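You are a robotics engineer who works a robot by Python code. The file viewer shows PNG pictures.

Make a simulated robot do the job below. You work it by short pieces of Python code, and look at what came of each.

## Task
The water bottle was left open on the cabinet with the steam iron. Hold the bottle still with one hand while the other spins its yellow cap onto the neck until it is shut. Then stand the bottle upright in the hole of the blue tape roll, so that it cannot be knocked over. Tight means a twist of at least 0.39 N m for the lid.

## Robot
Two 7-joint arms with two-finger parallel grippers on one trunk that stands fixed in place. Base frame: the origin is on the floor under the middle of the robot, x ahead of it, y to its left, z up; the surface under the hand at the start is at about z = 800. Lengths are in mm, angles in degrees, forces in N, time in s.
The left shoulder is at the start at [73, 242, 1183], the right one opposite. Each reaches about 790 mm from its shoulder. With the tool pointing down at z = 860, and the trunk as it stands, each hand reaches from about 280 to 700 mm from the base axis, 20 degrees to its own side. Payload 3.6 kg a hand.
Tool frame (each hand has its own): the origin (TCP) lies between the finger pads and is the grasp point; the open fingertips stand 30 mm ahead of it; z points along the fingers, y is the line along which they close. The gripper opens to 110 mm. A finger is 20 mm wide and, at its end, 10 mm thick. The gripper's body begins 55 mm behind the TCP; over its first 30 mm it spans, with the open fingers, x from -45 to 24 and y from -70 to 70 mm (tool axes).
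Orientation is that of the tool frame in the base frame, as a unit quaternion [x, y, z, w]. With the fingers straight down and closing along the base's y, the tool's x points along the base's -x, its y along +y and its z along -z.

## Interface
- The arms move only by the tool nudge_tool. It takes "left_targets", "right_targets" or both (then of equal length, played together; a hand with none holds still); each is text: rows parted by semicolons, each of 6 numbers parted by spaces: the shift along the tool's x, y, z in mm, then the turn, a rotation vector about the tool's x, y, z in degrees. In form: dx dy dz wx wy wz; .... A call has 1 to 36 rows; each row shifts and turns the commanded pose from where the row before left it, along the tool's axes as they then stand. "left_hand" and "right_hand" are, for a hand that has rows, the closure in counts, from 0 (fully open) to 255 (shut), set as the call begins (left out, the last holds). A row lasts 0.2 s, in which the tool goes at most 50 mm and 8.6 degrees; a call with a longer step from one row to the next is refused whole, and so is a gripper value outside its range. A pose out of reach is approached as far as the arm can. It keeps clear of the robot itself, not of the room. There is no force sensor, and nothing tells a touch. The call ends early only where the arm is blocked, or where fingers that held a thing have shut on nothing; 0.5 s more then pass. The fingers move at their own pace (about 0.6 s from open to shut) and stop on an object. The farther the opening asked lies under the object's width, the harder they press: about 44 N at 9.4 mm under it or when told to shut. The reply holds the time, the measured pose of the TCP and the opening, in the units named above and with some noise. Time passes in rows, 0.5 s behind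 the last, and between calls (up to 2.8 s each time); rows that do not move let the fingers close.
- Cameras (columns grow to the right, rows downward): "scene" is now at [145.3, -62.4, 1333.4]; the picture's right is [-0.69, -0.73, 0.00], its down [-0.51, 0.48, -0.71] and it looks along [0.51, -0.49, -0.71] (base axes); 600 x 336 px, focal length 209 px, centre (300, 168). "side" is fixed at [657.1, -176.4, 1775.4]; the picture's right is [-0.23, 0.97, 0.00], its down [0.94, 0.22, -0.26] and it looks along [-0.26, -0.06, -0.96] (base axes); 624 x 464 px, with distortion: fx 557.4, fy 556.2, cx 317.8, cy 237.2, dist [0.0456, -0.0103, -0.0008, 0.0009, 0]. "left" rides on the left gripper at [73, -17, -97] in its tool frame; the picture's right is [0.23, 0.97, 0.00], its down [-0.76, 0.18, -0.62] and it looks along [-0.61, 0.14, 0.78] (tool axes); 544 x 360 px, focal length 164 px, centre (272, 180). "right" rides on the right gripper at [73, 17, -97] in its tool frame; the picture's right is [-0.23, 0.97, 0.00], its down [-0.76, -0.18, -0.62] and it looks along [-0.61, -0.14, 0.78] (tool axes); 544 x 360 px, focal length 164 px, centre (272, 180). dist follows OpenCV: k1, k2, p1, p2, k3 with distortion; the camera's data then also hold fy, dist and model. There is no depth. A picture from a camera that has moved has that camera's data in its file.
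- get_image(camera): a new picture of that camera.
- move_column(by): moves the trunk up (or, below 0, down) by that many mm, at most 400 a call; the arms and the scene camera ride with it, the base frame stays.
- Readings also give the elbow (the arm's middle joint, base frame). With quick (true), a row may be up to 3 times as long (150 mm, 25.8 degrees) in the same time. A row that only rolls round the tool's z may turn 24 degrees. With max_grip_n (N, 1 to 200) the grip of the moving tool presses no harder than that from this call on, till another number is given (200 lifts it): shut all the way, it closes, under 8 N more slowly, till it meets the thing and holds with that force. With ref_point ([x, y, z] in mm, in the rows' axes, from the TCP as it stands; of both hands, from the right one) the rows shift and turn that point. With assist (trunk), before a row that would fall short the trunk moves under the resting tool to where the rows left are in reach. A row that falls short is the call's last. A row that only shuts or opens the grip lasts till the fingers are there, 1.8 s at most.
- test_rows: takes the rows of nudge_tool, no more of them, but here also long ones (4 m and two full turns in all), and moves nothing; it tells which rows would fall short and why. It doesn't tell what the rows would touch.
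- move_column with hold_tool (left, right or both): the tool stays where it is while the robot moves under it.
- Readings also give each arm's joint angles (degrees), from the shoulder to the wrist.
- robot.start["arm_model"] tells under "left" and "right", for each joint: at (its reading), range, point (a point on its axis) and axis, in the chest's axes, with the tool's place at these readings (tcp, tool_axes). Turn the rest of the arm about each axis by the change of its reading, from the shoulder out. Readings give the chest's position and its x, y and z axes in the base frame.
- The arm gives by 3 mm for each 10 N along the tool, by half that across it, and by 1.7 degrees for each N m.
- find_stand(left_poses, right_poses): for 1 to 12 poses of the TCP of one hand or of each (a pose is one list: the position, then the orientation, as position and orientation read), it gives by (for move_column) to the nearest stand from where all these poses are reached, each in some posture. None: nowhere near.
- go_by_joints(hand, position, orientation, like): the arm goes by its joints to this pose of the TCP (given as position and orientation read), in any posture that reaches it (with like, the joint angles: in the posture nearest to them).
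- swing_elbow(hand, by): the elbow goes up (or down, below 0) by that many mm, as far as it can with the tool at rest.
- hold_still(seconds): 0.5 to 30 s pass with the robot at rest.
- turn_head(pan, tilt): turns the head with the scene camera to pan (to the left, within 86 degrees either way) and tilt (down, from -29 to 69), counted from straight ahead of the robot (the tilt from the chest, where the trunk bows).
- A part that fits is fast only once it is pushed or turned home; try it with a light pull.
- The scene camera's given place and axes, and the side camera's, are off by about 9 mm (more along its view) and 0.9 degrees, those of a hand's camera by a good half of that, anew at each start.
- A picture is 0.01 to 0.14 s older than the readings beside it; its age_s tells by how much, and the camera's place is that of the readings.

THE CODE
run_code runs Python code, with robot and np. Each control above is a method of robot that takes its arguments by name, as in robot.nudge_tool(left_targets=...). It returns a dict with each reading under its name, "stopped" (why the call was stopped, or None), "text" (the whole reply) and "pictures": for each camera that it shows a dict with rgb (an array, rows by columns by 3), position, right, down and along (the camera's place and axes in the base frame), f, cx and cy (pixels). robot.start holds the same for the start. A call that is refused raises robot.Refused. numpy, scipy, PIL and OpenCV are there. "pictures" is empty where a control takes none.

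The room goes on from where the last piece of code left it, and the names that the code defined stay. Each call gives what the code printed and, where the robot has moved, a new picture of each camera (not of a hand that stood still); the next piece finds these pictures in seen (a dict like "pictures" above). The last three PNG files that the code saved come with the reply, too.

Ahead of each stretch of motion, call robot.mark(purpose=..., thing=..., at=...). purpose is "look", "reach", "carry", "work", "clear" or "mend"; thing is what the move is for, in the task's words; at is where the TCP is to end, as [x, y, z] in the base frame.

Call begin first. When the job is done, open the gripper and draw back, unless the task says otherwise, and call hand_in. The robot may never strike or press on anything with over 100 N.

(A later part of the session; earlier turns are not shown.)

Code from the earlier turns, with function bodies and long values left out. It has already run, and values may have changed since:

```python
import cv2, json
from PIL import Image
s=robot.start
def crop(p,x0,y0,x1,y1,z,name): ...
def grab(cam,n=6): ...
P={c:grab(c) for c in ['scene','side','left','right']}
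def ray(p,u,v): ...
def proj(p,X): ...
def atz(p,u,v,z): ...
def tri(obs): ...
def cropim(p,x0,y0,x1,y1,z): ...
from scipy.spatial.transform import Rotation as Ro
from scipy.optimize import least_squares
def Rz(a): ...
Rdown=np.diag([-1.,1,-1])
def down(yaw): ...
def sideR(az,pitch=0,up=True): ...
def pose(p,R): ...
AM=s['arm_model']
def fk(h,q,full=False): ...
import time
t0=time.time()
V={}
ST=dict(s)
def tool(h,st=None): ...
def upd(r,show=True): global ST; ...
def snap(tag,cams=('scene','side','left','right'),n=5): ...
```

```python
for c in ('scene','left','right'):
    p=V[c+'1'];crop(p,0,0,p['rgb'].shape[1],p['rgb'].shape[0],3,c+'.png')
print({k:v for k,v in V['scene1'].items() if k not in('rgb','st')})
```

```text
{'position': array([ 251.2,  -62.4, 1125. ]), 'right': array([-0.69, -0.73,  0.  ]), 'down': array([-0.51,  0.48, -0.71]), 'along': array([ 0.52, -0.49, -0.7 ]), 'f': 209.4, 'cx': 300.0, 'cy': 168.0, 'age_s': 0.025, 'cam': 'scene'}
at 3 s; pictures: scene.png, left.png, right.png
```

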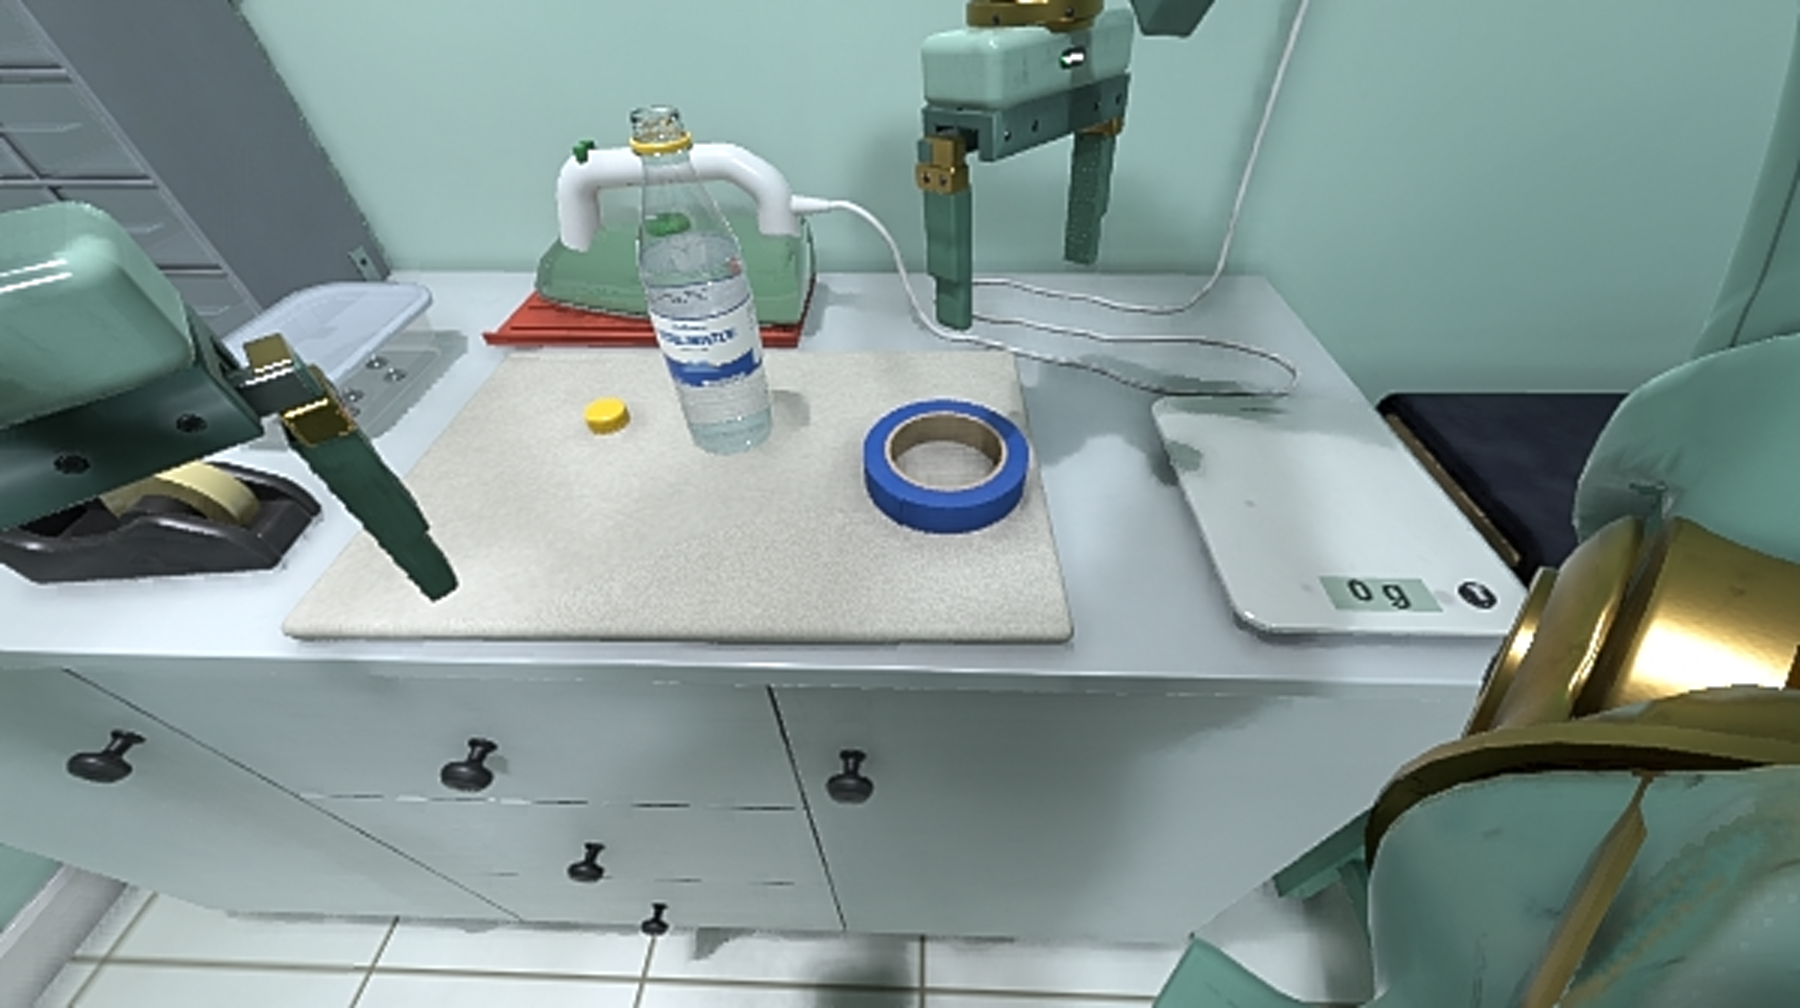

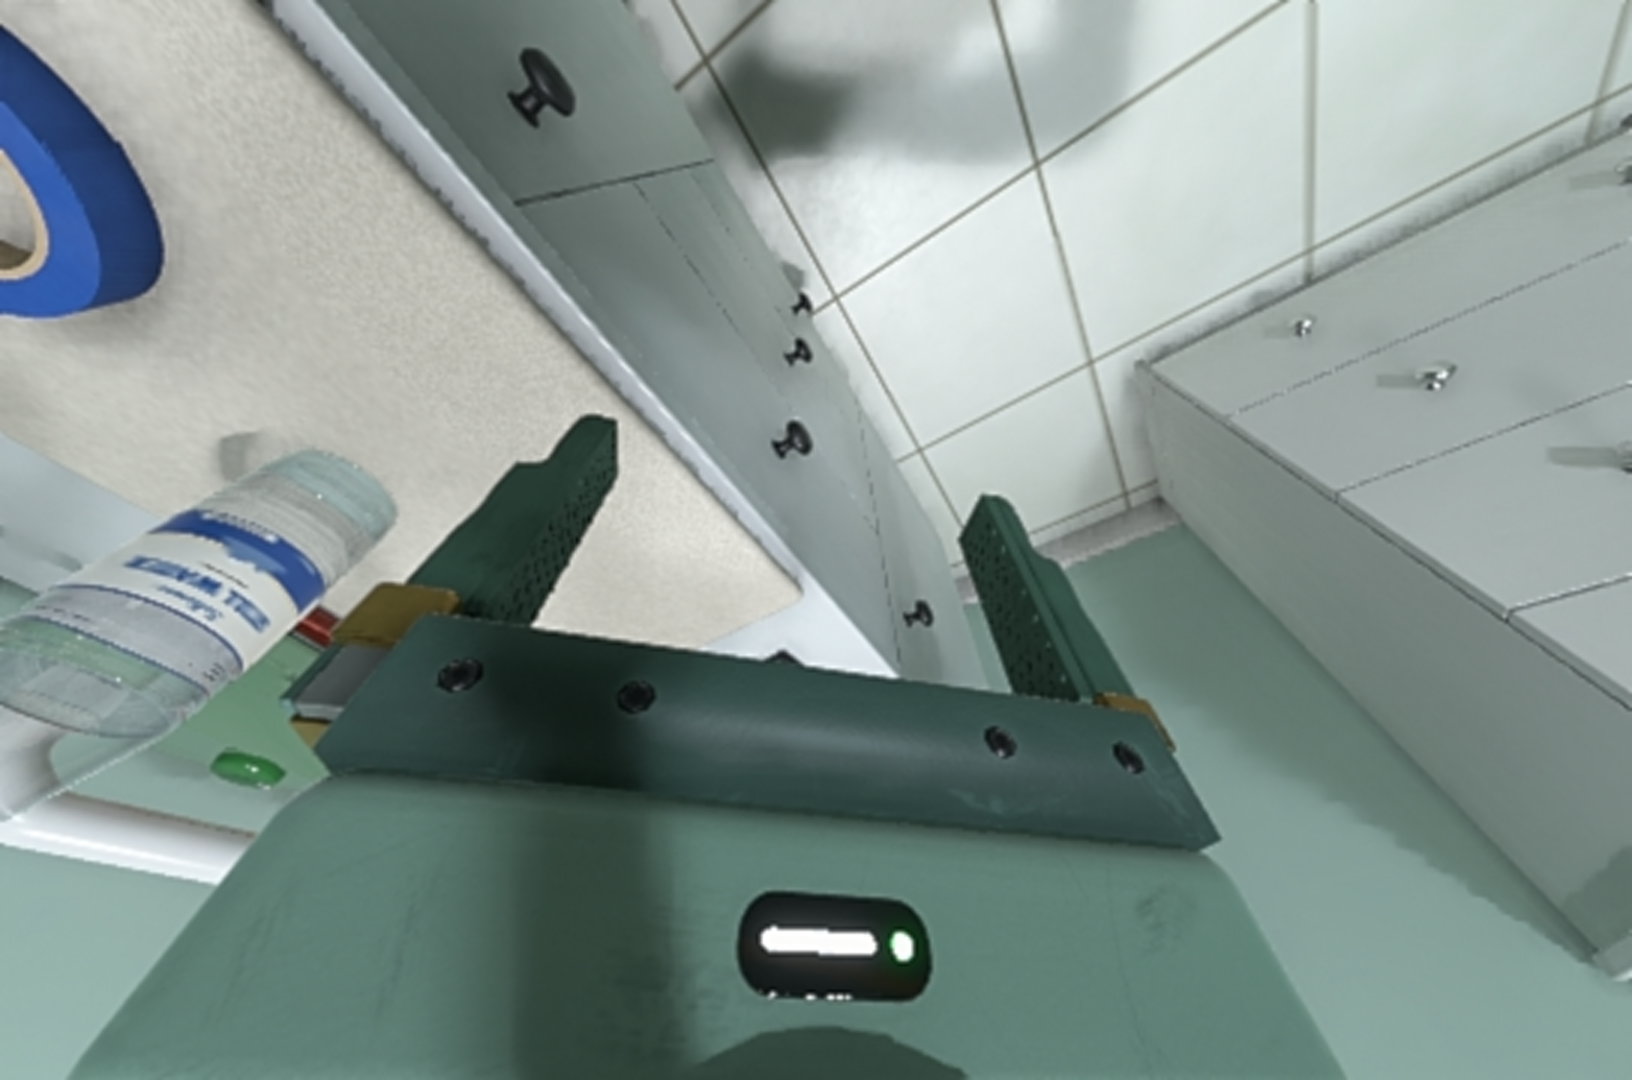

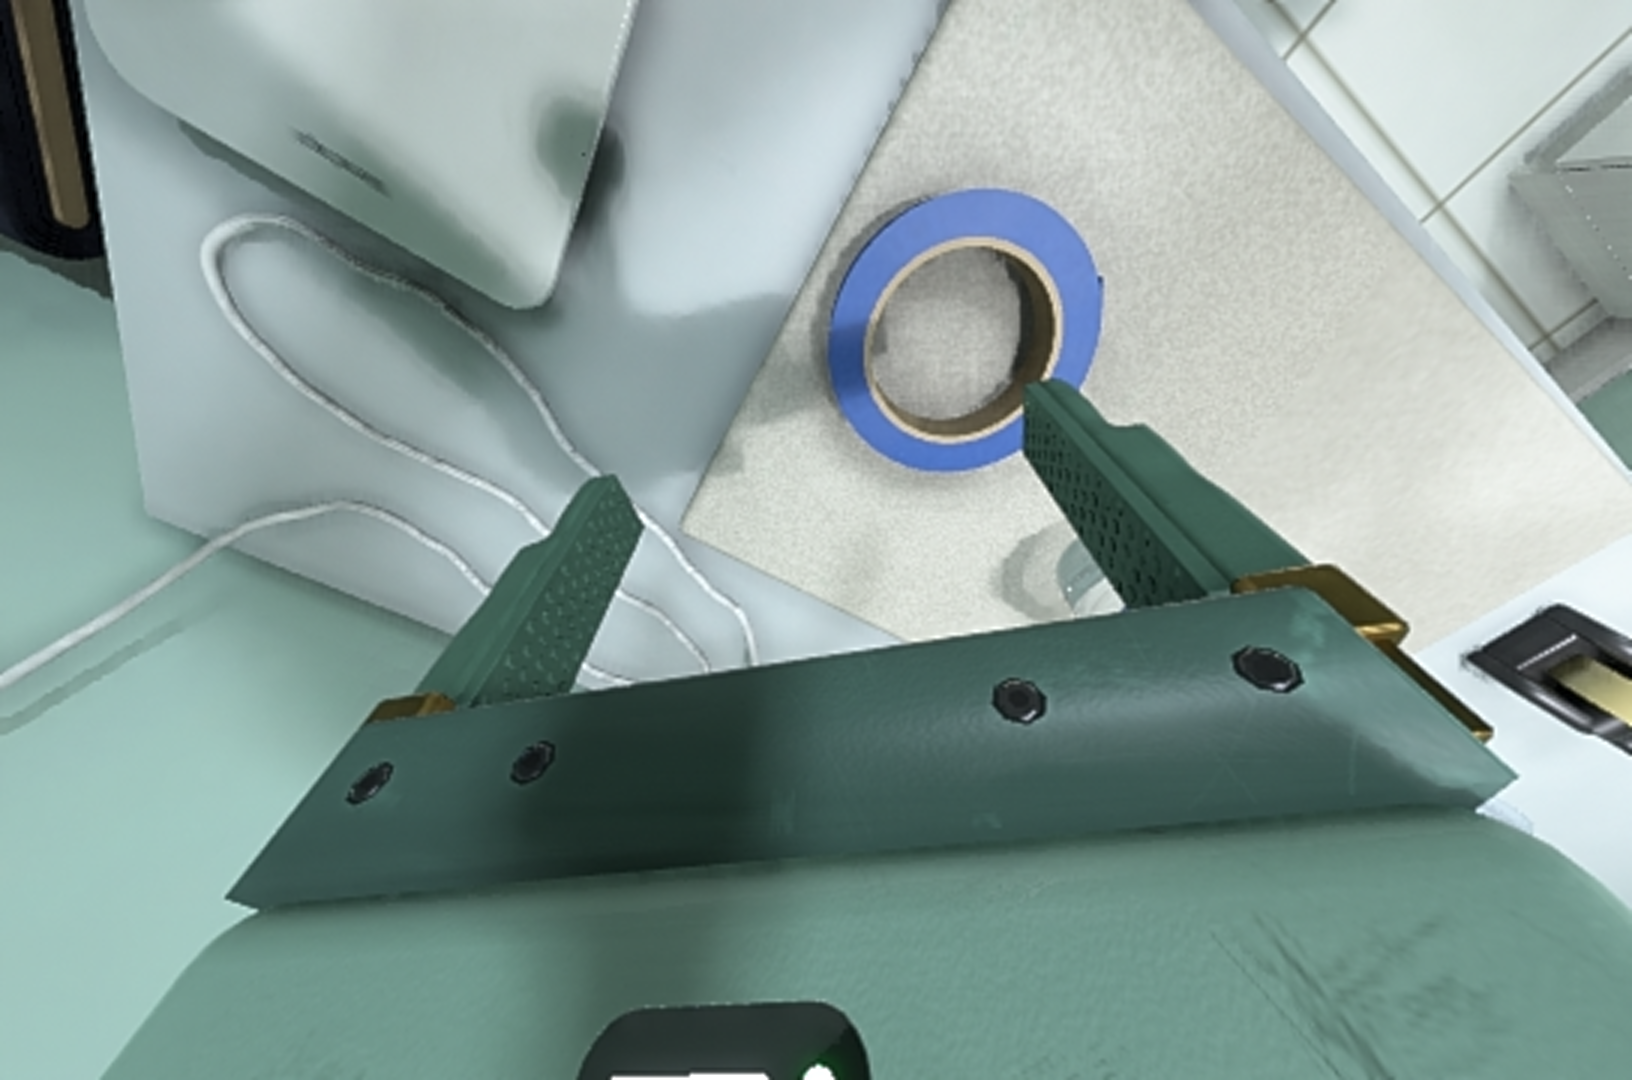

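```python
from scipy.ndimage import map_coordinates
for v,z,pts in (('left1',3,[(1037,164),(838,298),(1089,363),(707,61),(920,451),(1309,251)]),('side0',2.5,[(1283,824),(1494,1111),(779,119),(932,332)]),('scene1',3,[(373,968),(643,981),(922,992),(108,960)]),('right0',2.5,[(1110,130),(1014,6),(1186,236)])):
    print(v,[atz(V[v],u/z,w/z,0)[:2].round() for u,w in pts])
Image.fromarray(np.vstack([cropim(V['scene0'],260,0,380,90,8),cropim(V['scene0'],20,75,140,165,8)])).save('a.png')
crop(V['scene1'],185,25,275,160,10,'b.png')
crop(V['side1'],190,140,540,440,4,'c.png')
```

```text
left1 [array([339., 376.]), array([621.,  98.]), array([622., 654.]), array([ 340., -186.]), array([903., 377.]), array([341., 938.])]
side0 [array([339., 378.]), array([615., 663.]), array([-500., -474.]), array([-223., -189.])]
scene1 [array([905., 377.]), array([620.,  98.]), array([ 335., -185.]), array([1183.,  657.])]
right0 [array([614., 687.]), array([328., 397.]), array([930., 997.])]
at 3 s; pictures: a.png, b.png, c.png
```

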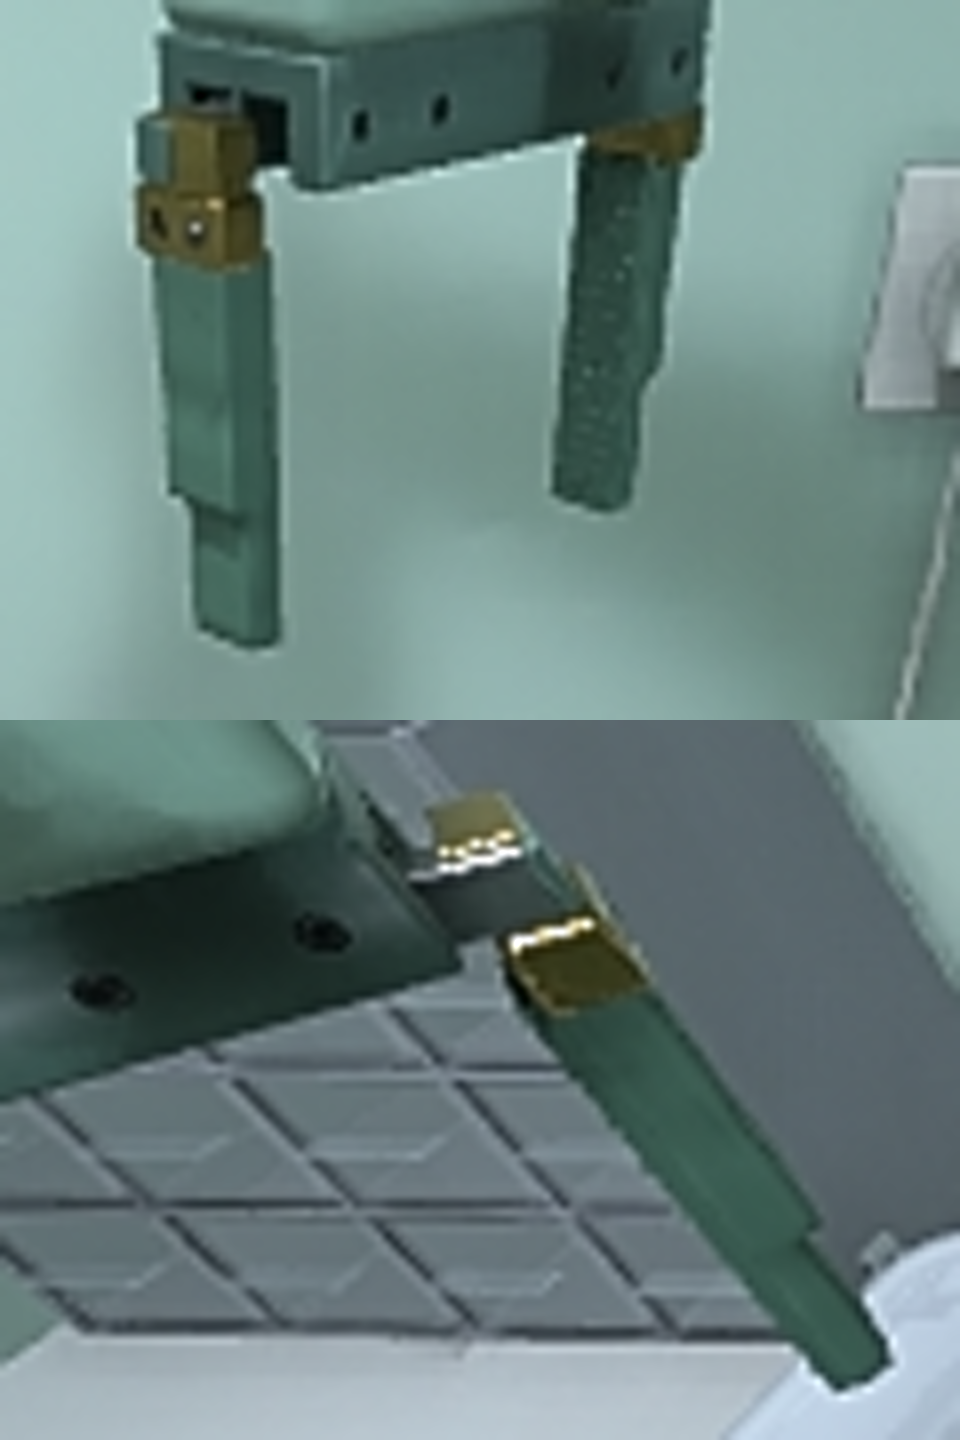

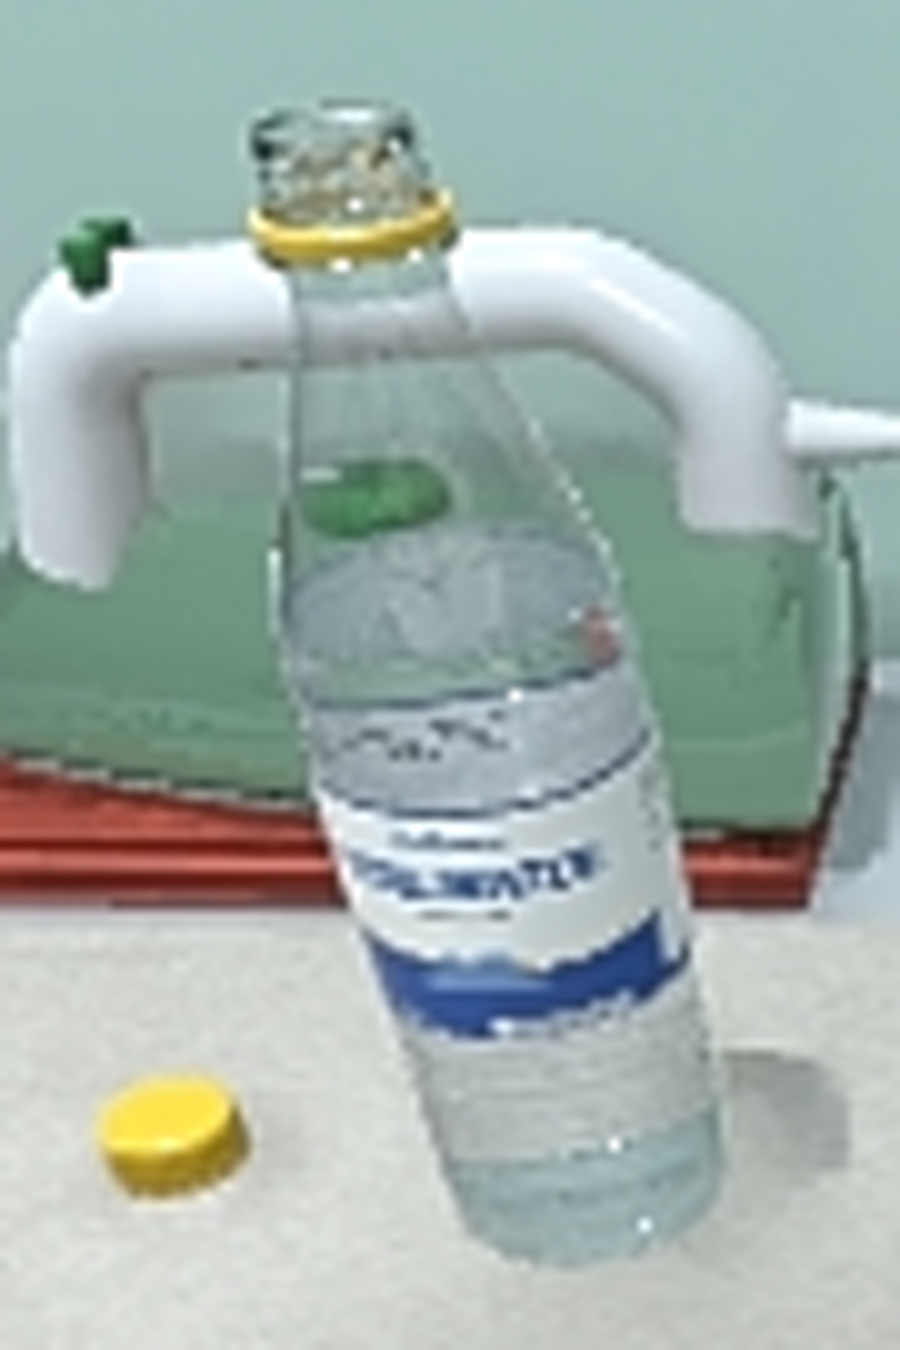

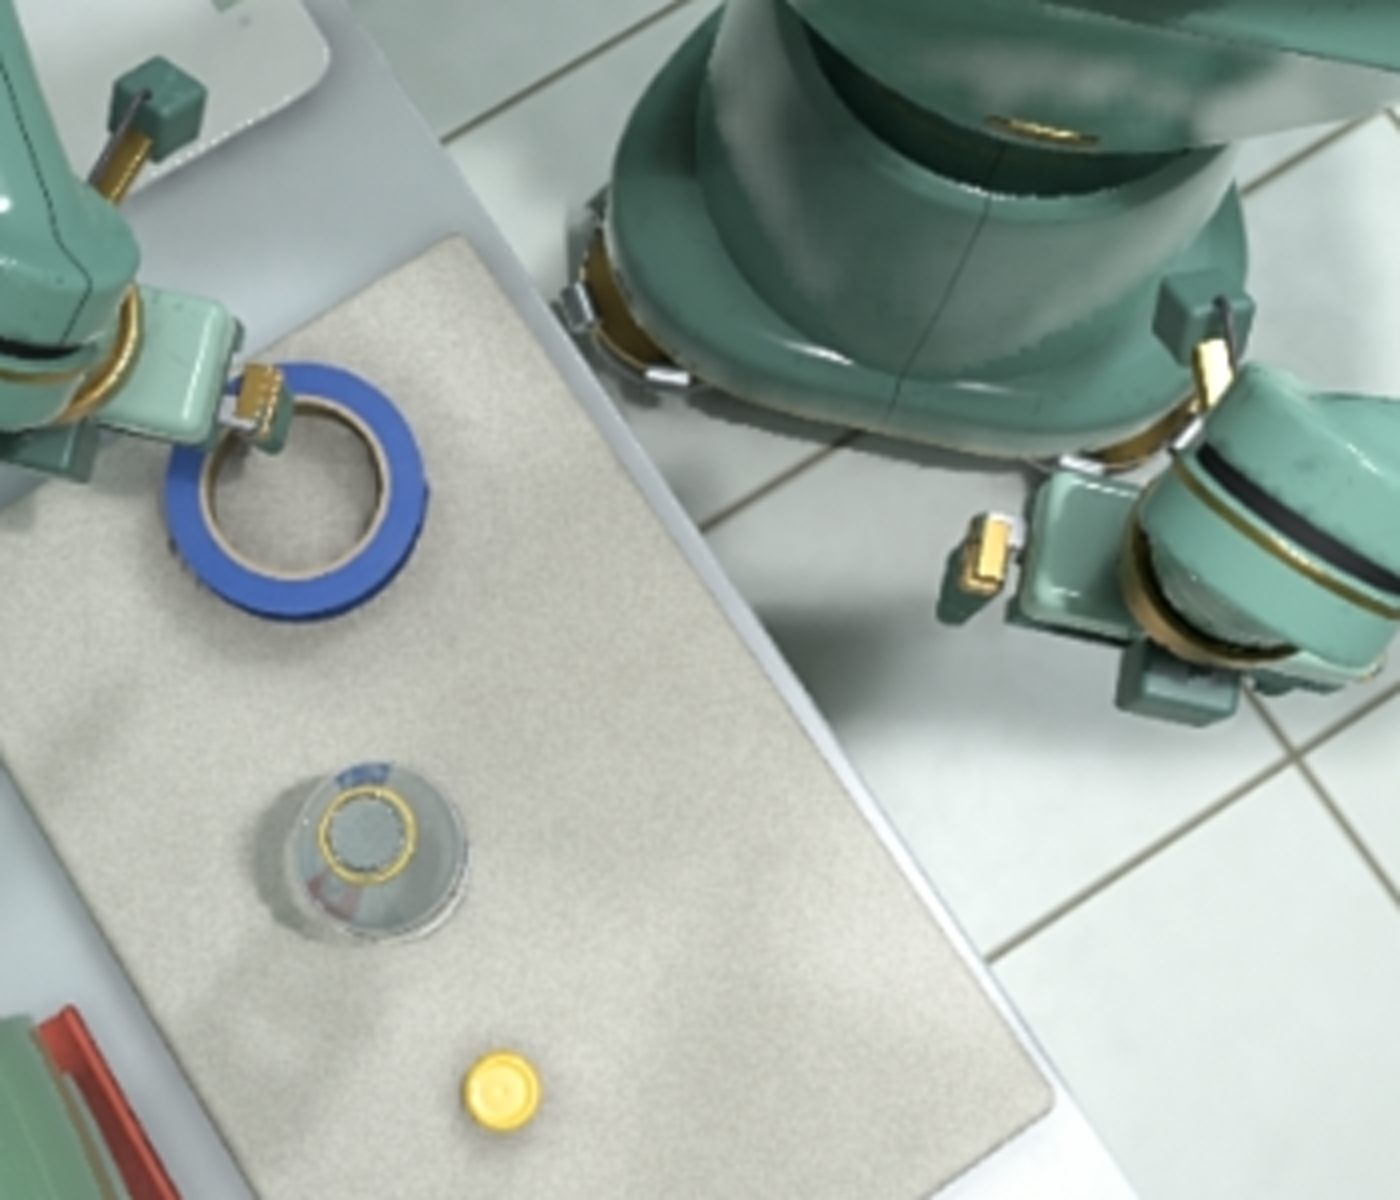

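```python
PAR={};PRI={}
def par(n,v,sig=None):
    PAR[n]=np.array(v,float)
    if sig is not None: PRI[n]=(np.array(v,float),np.array(sig,float)*np.ones(len(v)))
for c,(a,b) in dict(scene=(7,.6),side=(7,.6),left=(5,.5),right=(5,.5)).items(): par('m_'+c,[0]*6,[a,a,a*1.4,b,b,b])
par('screw',[24,25,50,-65],10);par('rail',[24,62,-55,-78],[3,10,3,10]);par('tip',[10,30,0],[.7,.5,.5])
par('tile',[339,376,44.7,397],50);par('roll',[470,-313,842,42],50)
par('ring',[617,-231,1018],50);par('cap',[694,-171,834],50)
for k,v in dict(K1=[340,-190,700],K2=[500,-40,700],K3=[500,-40,500],K5=[700,150,700],c_fr=[545,-476,814],c_nr=[329,-275,812],c_nl=[644,52,815],cab=[500,-750,808],grn=[760,-330,900]).items(): par(k,v,300)
def adj(p,e):
    B=np.c_[p['right'],p['down'],p['along']];u,_,w=np.linalg.svd(B);B=u@w
    q=dict(p);q['position']=p['position']+B@e[:3];B=B@Ro.from_rotvec(np.radians(e[3:])).as_matrix()
    q['right'],q['down'],q['along']=B.T;return q
def cam(v,A=None):
    A=A or PAR;p=V[v];return adj(p,A['m_'+p['cam']]+A.get('v_'+v,0))
def gpt(name,A,op):
    k,i=name
    if k=='s': x,y1,y2,z=A['screw'];return np.array([x,[-y2,-y1,y1,y2][i],z])
    if k=='r': x,y,z1,z2=A['rail'];return np.array([x,[-y,y,-y,y][i],[z1,z1,z2,z2][i]])
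    if k=='t': x,z,d=A['tip'];y=op/2+d;return np.array([[x,-x,x,-x][i],[-y,-y,y,y][i],z])
def wpt(name,A,v):
    if isinstance(name,str): return A[name][:3]
    if name[0]=='T':
        x,y,a,d=A['tile'];a=np.radians(a);return np.array([x+d*(name[1]*np.cos(a)+name[2]*np.sin(a)),y+d*(name[1]*np.sin(a)-name[2]*np.cos(a)),0])
    h=name[0];st=V[v]['st'];p,R=toolv(h,v);return p+R@gpt(name[1:],A,st[h+'_opening'])
# nominal mounts, from the start data
MT={}
for h in('left','right'):
    ts=[];Rs=[]
    for t in '01':
        p=V[h+t];tp,tR=tool(h,p['st']);ts.append(tR.T@(p['position']-tp));Rs.append(tR.T@np.c_[p['right'],p['down'],p['along']])
    print(h,ts,[Ro.from_matrix(x).as_rotvec(degrees=True) for x in Rs])
    MT[h]=(np.mean(ts,0),Ro.from_matrix(Rs).mean().as_matrix())
def toolv(h,v):
    p=V[v]
    if ('tl'+h) not in p:
        if p['cam']==h:
            R=Ro.from_matrix(np.c_[p['right'],p['down'],p['along']]).as_matrix()@MT[h][1].T;p['tl'+h]=(p['position']-R@MT[h][0],R)
        else: p['tl'+h]=tool(h,p['st'])
    return p['tl'+h]
OBS=[];EXTRA={}
def ob(v,z,d,o=(0,0),sig=.4):
    if 'v_'+v not in PAR and not v.startswith('side'): par('v_'+v,[0]*6,[.4]*3+[.1]*3)
    for n,(a,b) in d.items(): OBS.append((v,n,np.array([o[0]+a/z,o[1]+b/z]),sig))
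def G(h,k,pts): return {(h,k,i):p for i,p in enumerate(pts) if p}
ob('right1',3,{**G('right','s',[(369,783),(532,762),(1019,700),(1266,669)]),**G('right','r',[(365,723),(1305,587),(225,897),(1519,776)]),**G('right','t',[(612,474),(644,523),(1024,385),(1023,455)])})
ob('left1',3,{**G('left','s',[(459,675),(636,696),(1000,741),(1128,758)]),**G('left','r',[(428,615),(1143,712),(314,749),(1221,839)]),**G('left','t',[(616,420),(618,470),(982,494),(959,539)])})
ob('scene1',3,{**G('right','s',[(1119,99),(1097,107),(1035,126),(1007,135)]),**G('left','s',[(191,423),(71,464)])})
ob('scene0',8,G('right','s',[(680,62),(613,76),(441,110),(360,126)]),(260,0))
ob('scene0',8,G('left','s',[(323,213),(102,271)]),(20,75))
ob('scene1',3,dict(K1=(850,786),K2=(467,775),K3=(586,869),K5=(100,766),c_fr=(1012,351),c_nr=(1074,634),c_nl=(280,629)),sig=.8)
ob('left1',3,dict(K1=(547,82),K2=(797,438),K3=(803,351),K5=(924,613),c_nl=(806,594)),sig=.8)
ob('left0',2.5,dict(K1=(531,86),K2=(668,301),K3=(671,258),K5=(751,430),c_nl=(672,382),c_fr=(118,166)),sig=.8)
ob('scene0',2,dict(K1=(531,526),K2=(356,521),K3=(406,567),K5=(186,517),c_fr=(616,312),c_nr=(621,461),c_nl=(284,459)),sig=.8)
ob('side0',2.5,dict(c_fr=(412,713),c_nr=(762,494),c_nl=(1137,1037)),sig=.8)
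ob('right0',2.5,dict(c_fr=(618,333),c_nr=(768,42),cab=(342,329)),sig=.8)
ob('right1',3,dict(c_fr=(680,529),cab=(145,513)),sig=.8)
ob('scene1',3,dict(cab=(1266,277)),sig=.8)
T=lambda i,j:('T',i,j)
ob('left1',3,{T(0,0):(1037,164),T(0,1):(838,298),T(1,0):(1089,363),T(-1,1):(707,61),T(1,1):(920,451),T(1,-1):(1309,251)})
ob('left0',2.5,{T(0,0):(834,134),T(0,1):(688,236),T(1,0):(879,281),T(-1,1):(604,62),T(1,1):(757,346)})
ob('side0',2.5,{T(0,0):(1283,824),T(1,0):(1494,1111),T(-3,0):(779,119),T(-2,0):(932,332)})
ob('scene1',3,{T(1,1):(373,968),T(0,1):(643,981),T(-1,1):(922,992),T(2,1):(108,960)})
ob('right0',2.5,{T(1,0):(1110,130),T(0,0):(1014,6),T(2,0):(1186,236)})
ob('scene0',7,dict(ring=(368,232)),(170,95));ob('side0',5,dict(ring=(360,693),cap=(528,1013)),(210,210));ob('left0',5,dict(ring=(314,820)),(50,0))
ob('scene1',10,dict(ring=(353,222),cap=(166,1118)),(185,25));ob('scene0',16,dict(cap=(240,226)),(194,160))
def circ(c,r,n=60,R=np.eye(3)):
    a=np.linspace(0,2*np.pi,n,endpoint=False);return np.array(c)+r*np.c_[np.cos(a),np.sin(a),0*a]@R.T
def samp(img,uv): return map_coordinates(img,[uv[...,1]-.5,uv[...,0]-.5],order=1,mode='nearest')
def rolledge(v):
    p=cam(v);im=p['rgb'].astype(float);b=(im[...,2]-im[...,0])/(im.sum(2)+30)
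    m=(b>.1).astype(np.uint8);c0=proj(p,PAR['roll'][:3])[0];out=[]
    for e in proj(p,circ(PAR['roll'][:3],PAR['roll'][3],40)):
        t=np.linspace(.6,1.4,120);uv=c0+t[:,None]*(e-c0);g=samp(im[...,2]-im[...,0],uv);gb=samp(b,uv)
        if gb.max()<.15 or gb.min()>-.02: continue
        i=np.argmax(gb>.12);lo=g[max(0,i-30):i+1].min();hi=np.median(g[i+10:i+25]) if i<105 else None
        if hi is None or lo>-5: continue
        j=max(0,i-30)+np.argmax(g[max(0,i-30):]>(lo+hi)/2);out.append(uv[j])
    return np.array(out)
def rays(p,uv):
    if 'dist' in p:
        K=np.array([[p['f'],0,p['cx']],[0,p['fy'],p['cy']],[0,0,1]]);xy=cv2.undistortPoints(uv[:,None].astype(float),K,np.array(p['dist']))[:,0]
    else: xy=(uv-[p['cx'],p['cy']])/p['f']
    return p['along']+xy[:,:1]*p['right']+xy[:,1:]*p['down']
def circres(p,uv,c,r):
    d=rays(p,uv);t=(c[2]-p['position'][2])/d[:,2];X=p['position']+d*t[:,None];w=X-c;rr=np.linalg.norm(w,axis=1);n=w/rr[:,None]
    Y=c+n*r;a=proj(p,Y);tg=proj(p,Y+np.cross([0,0,1],n)*.1)-a;tg/=np.linalg.norm(tg,axis=1)[:,None];e=uv-a
    return e[:,0]*tg[:,1]-e[:,1]*tg[:,0]
def addroll(v):
    uv=rolledge(v);EXTRA['roll'+v]=(v,lambda A,C,uv=uv,v=v:circres(C[v],uv,A['roll'][:3],A['roll'][3])/.8);return len(uv)
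def solve(show=True):
    names=list(PAR);ix=np.cumsum([0]+[len(PAR[n]) for n in names])
    vs={o[0] for o in OBS}|{e[0] for e in EXTRA.values()}
    def un(x): return {n:x[ix[i]:ix[i+1]] for i,n in enumerate(names)}
    def f(x,parts=False):
        A=un(x);C={v:cam(v,A) for v in vs};r=[];C0={}
        for v,n,uv,sg in OBS:
            c=C[v]
            if not isinstance(n,str) and n[0]==V[v]['cam']:
                if v not in C0:C0[v]=adj(V[v],A['m_'+n[0]])
                c=C0[v]
            r.append((proj(c,wpt(n,A,v))[0]-uv)/sg)
        ex=[e[1](A,C) for e in EXTRA.values()]
        if parts:return r,ex
        return np.concatenate(r+ex+[(A[n]-m)/sg for n,(m,sg) in PRI.items()])
    o=least_squares(f,np.concatenate([PAR[n] for n in names]),loss='soft_l1',f_scale=2,x_scale='jac',max_nfev=30)
    PAR.update(un(o.x));sd_=un(np.sqrt(np.diag(np.linalg.pinv(o.jac.T@o.jac))))
    if show:
        r,ex=f(o.x,True);print('cost',o.cost,len(o.fun))
        for (v,n,uv,sg),e in zip(OBS,r):
            if np.abs(e).max()>2.5:print('  res',v,n,e*sg)
        print({k:round(float(np.sqrt(np.mean(e**2))),2) for k,e in zip(EXTRA,ex)})
        for n in names:
            if not n.startswith(('v_','K')):print(n,PAR[n],'+-',sd_[n])
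n0=len(OBS)
ob('scene0',1,dict(roll=(286.7,187.1)),sig=1);ob('side0',1,dict(roll=(263.8,261.8)),sig=1);ob('right0',1,dict(roll=(298.7,95)),sig=1)
solve(False);del OBS[n0:]
print([addroll(v) for v in('scene0','scene1','side0','left0','right0','right1')])
solve()
```

```text
left [array([ 71.63, -16.16, -96.8 ]), array([ 71.  , -17.3 , -99.38])] [array([-32.49, -25.78,  73.78]), array([-32.42, -25.63,  73.76])]
right [array([ 73.7,  18. , -97.1]), array([ 75.01,  15.9 , -97.21])] [array([-27.44, -34.47,  98.64]), array([-27.35, -34.7 ,  98.75])]
[25, 29, 40, 40, 35, 37]
cost 98.71953261571691 516
  res right1 ('right', 't', 3) [-0.09 -1.6 ]
  res left1 ('left', 'r', 1) [1.09 0.5 ]
  res left1 ('left', 't', 1) [0.03 1.42]
  res left0 ('T', 0, 1) [ 2.44 -1.85]
  res right0 ('T', 2, 0) [-0.78 -3.99]
{'rollscene0': 0.13, 'rollscene1': 0.21, 'rollside0': 0.14, 'rollleft0': 0.19, 'rollright0': 0.12, 'rollright1': 0.13}
m_scene [ 5.57  5.39 10.68 -0.16 -0.73  0.12] +- [0.81 0.88 0.95 0.12 0.12 0.1 ]
m_side [ 1.86  0.37 -6.49  0.08  0.12  0.3 ] +- [1.41 1.79 2.42 0.1  0.08 0.11]
m_left [ 3.06 -6.33 -6.61 -0.49  0.31  0.08] +- [0.24 0.49 1.08 0.13 0.09 0.07]
m_right [ 1.45  2.42 11.83  0.29 -0.24  0.03] +- [0.23 0.47 1.04 0.14 0.1  0.07]
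screw [ 22.    25.28  46.04 -62.82] +- [0.56 0.16 0.24 0.94]
rail [ 21.42  55.04 -53.96 -72.98] +- [0.57 0.37 0.92 0.94]
tip [ 9.2  29.89  0.48] +- [0.2  0.49 0.39]
tile [337.56 385.12  45.16 399.71] +- [2.52 1.26 0.1  0.56]
roll [ 471.13 -313.35  837.66   41.8 ] +- [0.71 0.41 1.16 0.13]
ring [ 617.32 -232.44 1012.9 ] +- [0.94 0.58 1.14]
cap [ 694.39 -168.63  825.67] +- [1.24 0.73 1.51]
c_fr [ 544.55 -477.17  809.96] +- [1.24 1.49 2.21]
c_nr [ 331.16 -274.11  809.8 ] +- [0.99 0.99 2.32]
c_nl [645.37  55.48 809.42] +- [1.72 0.96 2.05]
cab [ 464.49 -811.75  800.2 ] +- [1.78 5.99 3.98]
grn [ 760. -330.  900.] +- [300. 300. 300.]
at 3 s; pictures: none, as the robot has not moved
```

```python
MT['left']=(np.array([73.,-17,-97]),MT['left'][1]);MT['right']=(np.array([73.,17,-97]),MT['right'][1])
for p in V.values():
    p.pop('tlleft',None);p.pop('tlright',None)
OBS[:]=[o for o in OBS if (o[0],o[1]) not in(('left0',T(0,1)),('right0',T(2,0)))]
del PAR['grn'],PRI['grn']
VS=np.array([.8]*3+[.12]*3)
for n in PRI:
    if n.startswith('v_'):PRI[n]=(PRI[n][0],VS)
def ob(v,z,d,o=(0,0),sig=.4):
    if 'v_'+v not in PAR and not v.startswith('side'): par('v_'+v,[0]*6,VS)
    for n,(a,b) in d.items(): OBS.append((v,n,np.array([o[0]+a/z,o[1]+b/z]),sig))
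solve()
def overlay(v,curves,box,z,col=(255,0,0)):
    p=cam(v);x0,y0,x1,y1=box;im=cropim(p,x0,y0,x1,y1,z).copy()
    for c in curves:
        for u in (proj(p,c)-[x0,y0])*z:
            if np.abs(u).max()<1e4: cv2.circle(im,(int(u[0]),int(u[1])),1,col,-1)
    return im
bx,by,_=PAR['ring'];cx,cy,cz=PAR['cap'];rx,ry,rz,_=PAR['roll']
cv=[circ([bx,by,z],r,40) for z,r in((811,27),(820,31),(870,31),(945,31),(1012.9,16),(1031,13))]+[circ([cx,cy,cz],16,30),circ([cx,cy,811],16,30),circ([rx,ry,rz],38),circ([rx,ry,811],38),circ([rx,ry,811],57)]
Image.fromarray(overlay('scene1',cv,(185,25,350,185),8)).save('a.png')
Image.fromarray(overlay('left0',cv,(60,0,200,185),7)).save('b.png')
from scipy.interpolate import PchipInterpolator
def rows_from(p0,R0,poses):
    out=[]
    for p,R in poses:
        d=np.round(R0.T@(p-p0),3);w=np.round(Ro.from_matrix(R0.T@R).as_rotvec(degrees=True),3);out.append(np.r_[d,w]);p0=p0+R0@d;R0=R0@Ro.from_rotvec(w,degrees=True).as_matrix()
    return np.array(out)
def txt(rows): return '; '.join(' '.join('%.3f'%v for v in r) for r in rows)
def ease(n,k=.25):
    t=(np.arange(n)+.5)/n;w=np.minimum(1,np.minimum(t,1-t)/k+.15);return np.cumsum(w)/w.sum()
def curve(pts):
    pts=np.array(pts,float);d=np.r_[0,np.cumsum(np.linalg.norm(np.diff(pts,axis=0),axis=1))];return PchipInterpolator(d/d[-1],pts)
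def slerp(R0,R1,t): return R0@Ro.from_rotvec(Ro.from_matrix(R0.T@R1).as_rotvec()*t).as_matrix()
def chest(st=None):
    st=st or ST;return np.array(st['chest position']),np.array(st['chest axes']).T
def fkw(h,q,st=None):
    c,C=chest(st);p,R,pts=fk(h,q,True);return c+C@p,C@R,c+pts@C.T
def ik(h,p,R,q0):
    rg=np.array(AM[h]['range']);q0=np.clip(q0,rg[:,0]+.1,rg[:,1]-.1)
    def f(q):
        a,B,_=fkw(h,q);return np.r_[a-p,3*Ro.from_matrix(B.T@R).as_rotvec(degrees=True),.02*(q-q0)]
    o=least_squares(f,q0,bounds=rg.T);return o.x,np.linalg.norm(o.fun[:6])
def sim(h,poses,every=4):
    q=np.array(ST[h+'_joint angles'])
    for i,(p,R) in enumerate(poses):
        q,e=ik(h,p,R,q)
        if i%every==every-1 or i==len(poses)-1:print(i,p.round(),q.round(),round(e,1),'elbow',fkw(h,q)[2][3].round())
    return q
for h in('left','right'): print(h,fkw(h,ST[h+'_joint angles'])[0],tool(h)[0],toolv(h,h+'1')[0])
CMD={'left':(np.array([475.,20,960]),Rdown.copy())}
RL=sideR(-45,10,False);zL=RL[:,2]
gL=np.array([bx,by,920])-5*zL
c=curve([CMD['left'][0],gL-150*zL+[0,8,0],gL-75*zL,gL])
u=ease(24);ur=np.r_[ease(17,.2),np.ones(7)]
posesL=[(c(a),slerp(Rdown,RL,b)) for a,b in zip(u,ur)]
rw=rows_from(*CMD['left'],posesL);print(np.linalg.norm(rw[:,:3],axis=1).max(),np.linalg.norm(rw[:,3:],axis=1).max())
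print(robot.test_rows(left_targets=txt(rw))['text']);sim('left',posesL)
```

```text
cost 60.34444422627982 509
  res right1 ('right', 't', 3) [-0.1  -1.71]
  res left1 ('left', 'r', 1) [1.14 0.41]
  res left1 ('left', 't', 1) [0.02 1.61]
{'rollscene0': 0.13, 'rollscene1': 0.12, 'rollside0': 0.14, 'rollleft0': 0.18, 'rollright0': 0.1, 'rollright1': 0.13}
m_scene [ 5.66  5.43 10.36 -0.14 -0.73  0.13] +- [0.99 1.04 1.1  0.13 0.13 0.12]
m_side [ 1.72  0.18 -6.34  0.09  0.16  0.35] +- [1.45 1.84 2.52 0.1  0.08 0.12]
m_left [ 3.14 -4.26 -6.68 -0.44  0.24  0.15] +- [0.26 0.52 1.13 0.15 0.1  0.07]
m_right [ 0.97  1.42 10.65  0.21 -0.2   0.04] +- [0.24 0.49 1.08 0.16 0.1  0.07]
screw [ 22.25  25.23  45.96 -63.08] +- [0.59 0.16 0.25 0.97]
rail [ 21.63  54.99 -54.19 -73.2 ] +- [0.59 0.38 0.95 0.97]
tip [ 9.22 29.89  0.56] +- [0.2  0.49 0.4 ]
tile [337.46 385.74  45.1  399.68] +- [2.69 1.33 0.11 0.58]
roll [ 470.73 -312.94  838.6    41.76] +- [0.81 0.51 1.22 0.15]
ring [ 617.03 -232.41 1013.49] +- [1.03 0.61 1.15]
cap [ 693.97 -168.59  826.24] +- [1.36 0.77 1.55]
c_fr [ 543.87 -476.54  811.22] +- [1.33 1.54 2.22]
c_nr [ 330.9  -273.69  810.63] +- [1.04 1.03 2.36]
c_nl [645.34  55.37 810.21] +- [1.79 0.97 2.03]
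cab [ 464.13 -810.58  801.02] +- [1.88 6.21 4.14]
left [474.03  18.72 961.26] [473.9  19.6 961.3] [475.75  19.35 963.6 ]
right [ 469.16 -373.21  962.73] [ 471.  -372.8  963.8] [ 469.05 -374.15  964.29]
15.72463640279164 6.180133574608238
every row is in reach
3 [477. -11. 958.] [148.  16. -96. 109. 137. -92. 112.] 0.0 elbow [ 405.  299. 1157.]
7 [491. -70. 953.] [144.  12. -93. 116. 105. -82. 117.] 0.0 elbow [ 421.  277. 1139.]
11 [ 512. -122.  946.] [135.   8. -96. 119.  69. -79. 121.] 0.0 elbow [ 445.  256. 1095.]
15 [ 552. -167.  936.] [ 124.    5. -101.  112.   32.  -69.  118.] 0.0 elbow [ 462.  242. 1037.]
19 [ 593. -209.  926.] [ 122.   -1. -103.   97.   26.  -59.  115.] 0.0 elbow [ 462.  205. 1024.]
23 [ 614. -229.  921.] [ 121.   -5. -104.   88.   24.  -53.  114.] 0.0 elbow [ 460.  185. 1019.]
at 3 s; pictures: scene, side, a.png, b.png
```

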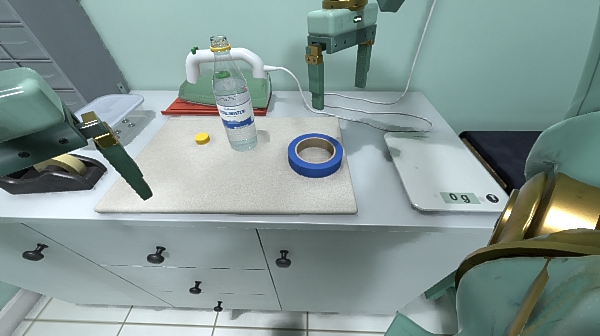

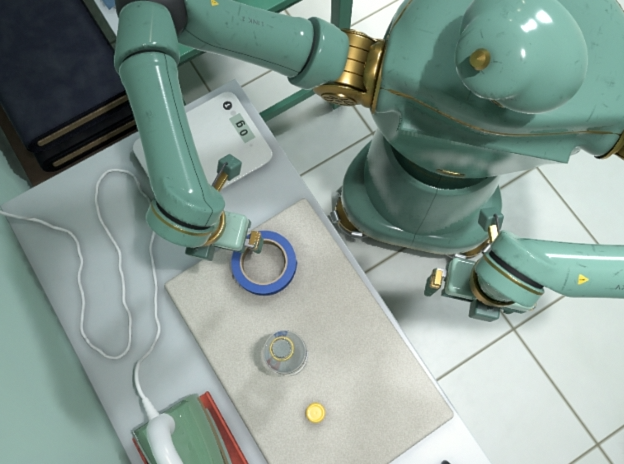

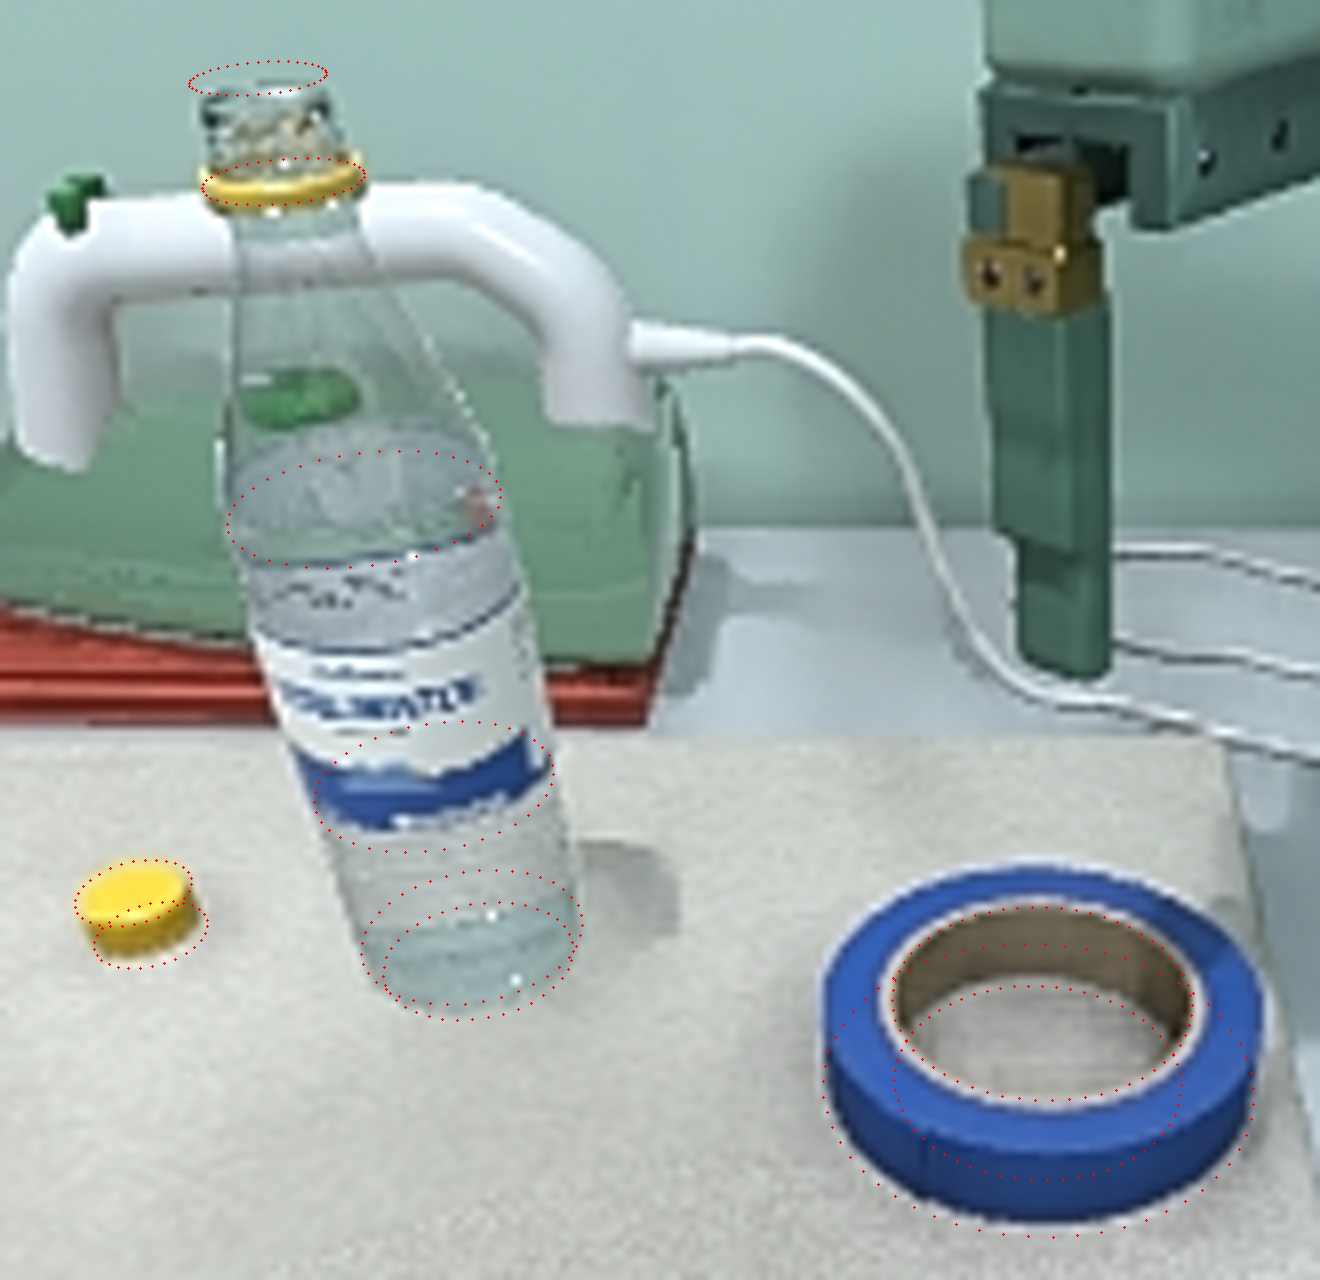

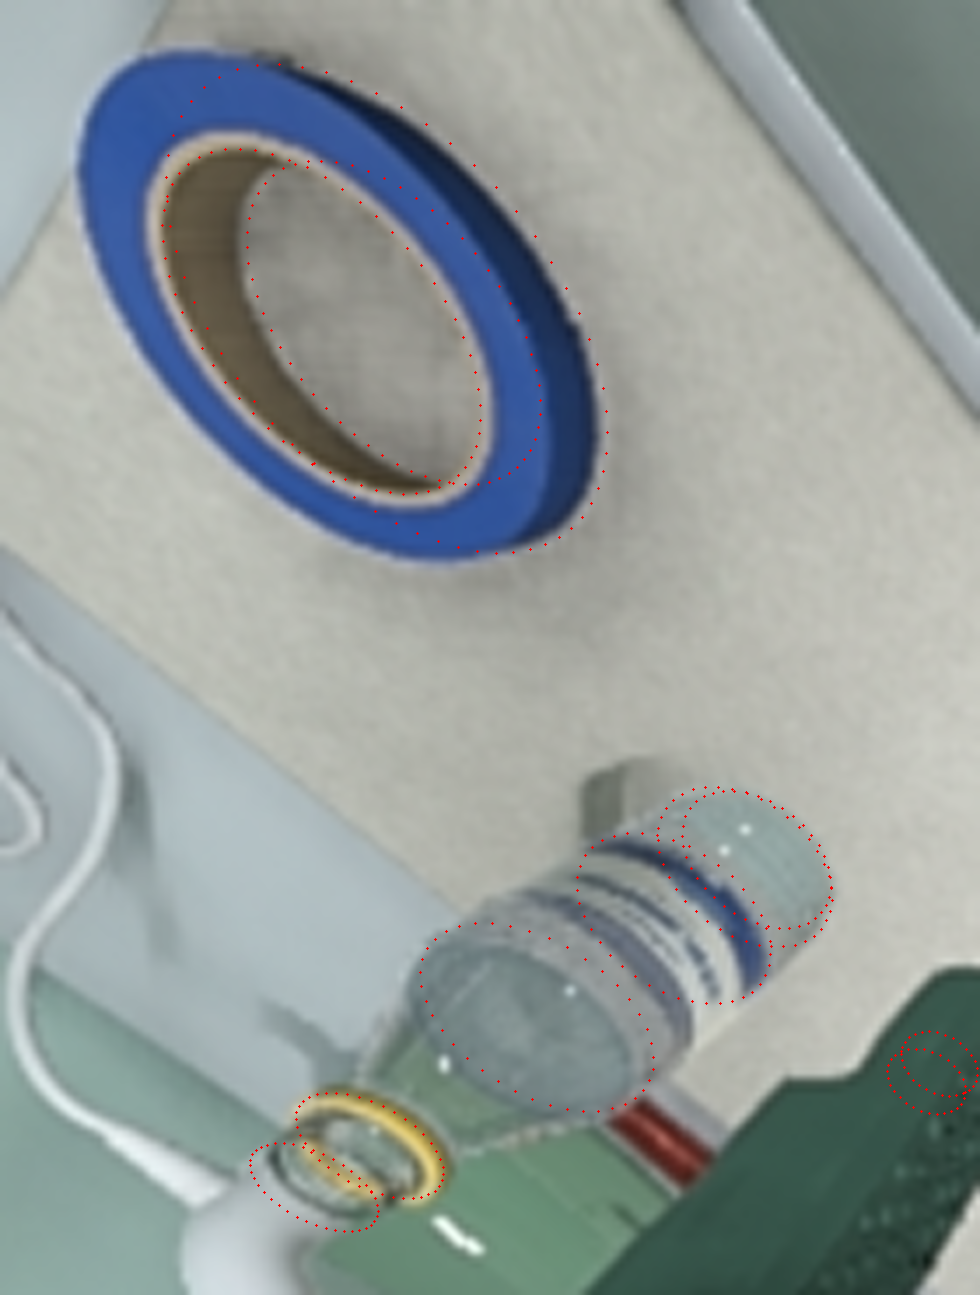

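```python
CMD={'left':(np.array([474.7,19.6,961.3]),Rdown.copy())}
RL=sideR(-45,15,False);zL=RL[:,2]
gL=np.array([bx,by,920])-5*zL
c=curve([CMD['left'][0],gL-150*zL+[0,8,-3],gL-75*zL,gL])
u=ease(21);ur=np.r_[ease(14,.2),np.ones(7)]
posesL=[(c(a),slerp(Rdown,RL,b)) for a,b in zip(u,ur)]
def go(left=None,right=None,test=False,**kw):
    a={}
    for h,ps in(('left',left),('right',right)):
        if ps is not None:a[h+'_targets']=txt(rows_from(*CMD[h],ps))
    t=robot.test_rows(**a)['text']
    if test or not t.startswith('every row'): print('TEST:',t);return None
    r=upd(robot.nudge_tool(**a,**kw))
    for h,ps in(('left',left),('right',right)):
        if ps is not None:
            CMD[h]=(ps[-1][0].copy(),ps[-1][1].copy());p,R=tool(h)
            print(h,'err',p-CMD[h][0],Ro.from_matrix(R@CMD[h][1].T).as_rotvec(degrees=True),'fk',fkw(h,ST[h+'_joint angles'])[0]-CMD[h][0])
    print('stopped',r['stopped']);return r
robot.mark(purpose='reach',thing='water bottle',at=gL.round().tolist())
r=go(left=posesL,left_hand=0)
snap(2,('scene','side','left'))
cv=[circ([bx,by,z],r_,40) for z,r_ in((814.5,27),(877,31),(945,31),(1013.5,16),(1027.5,13))]
Image.fromarray(overlay('left2',cv,(100,0,450,300),3)).save('a.png')
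```

```text
t: 7.6
left_position: [614.1, -227.5, 919.8]
left_orientation: [0.302, 0.735, -0.233, 0.56]
left_opening: 110.2
left_joint angles: [121.3, -5.1, -100.9, 87.8, 33.8, -52.5, 104.9]
left_elbow: [461.7, 185.0, 1020.6]
right_position: [471.8, -371.7, 962.0]
right_orientation: [0.0, 0.998, -0.001, -0.055]
right_opening: 110.0
right_joint angles: [6.9, 123.4, 27.2, 108.3, 163.6, -114.0, 67.6]
right_elbow: [227.7, -493.8, 1147.6]
left joints allow a turn about the tool's z of: [330.0, -140.0]
trunk travel left (down, up): [-99.0, 664.0]
chest position: [137.5, 1.2, 985.4]
chest axes: [[0.9249, 0.0001, -0.3801], [0.0, 1.0, 0.0002], [0.3801, -0.0002, 0.9249]]
head pan, tilt: [-43.4, 44.8]
left err [ 0.49  1.49 -1.49] [0.03 0.38 0.14] fk [ 0.24  2.46 -1.3 ]
stopped None
at 8 s; pictures: scene, left, side, a.png
```

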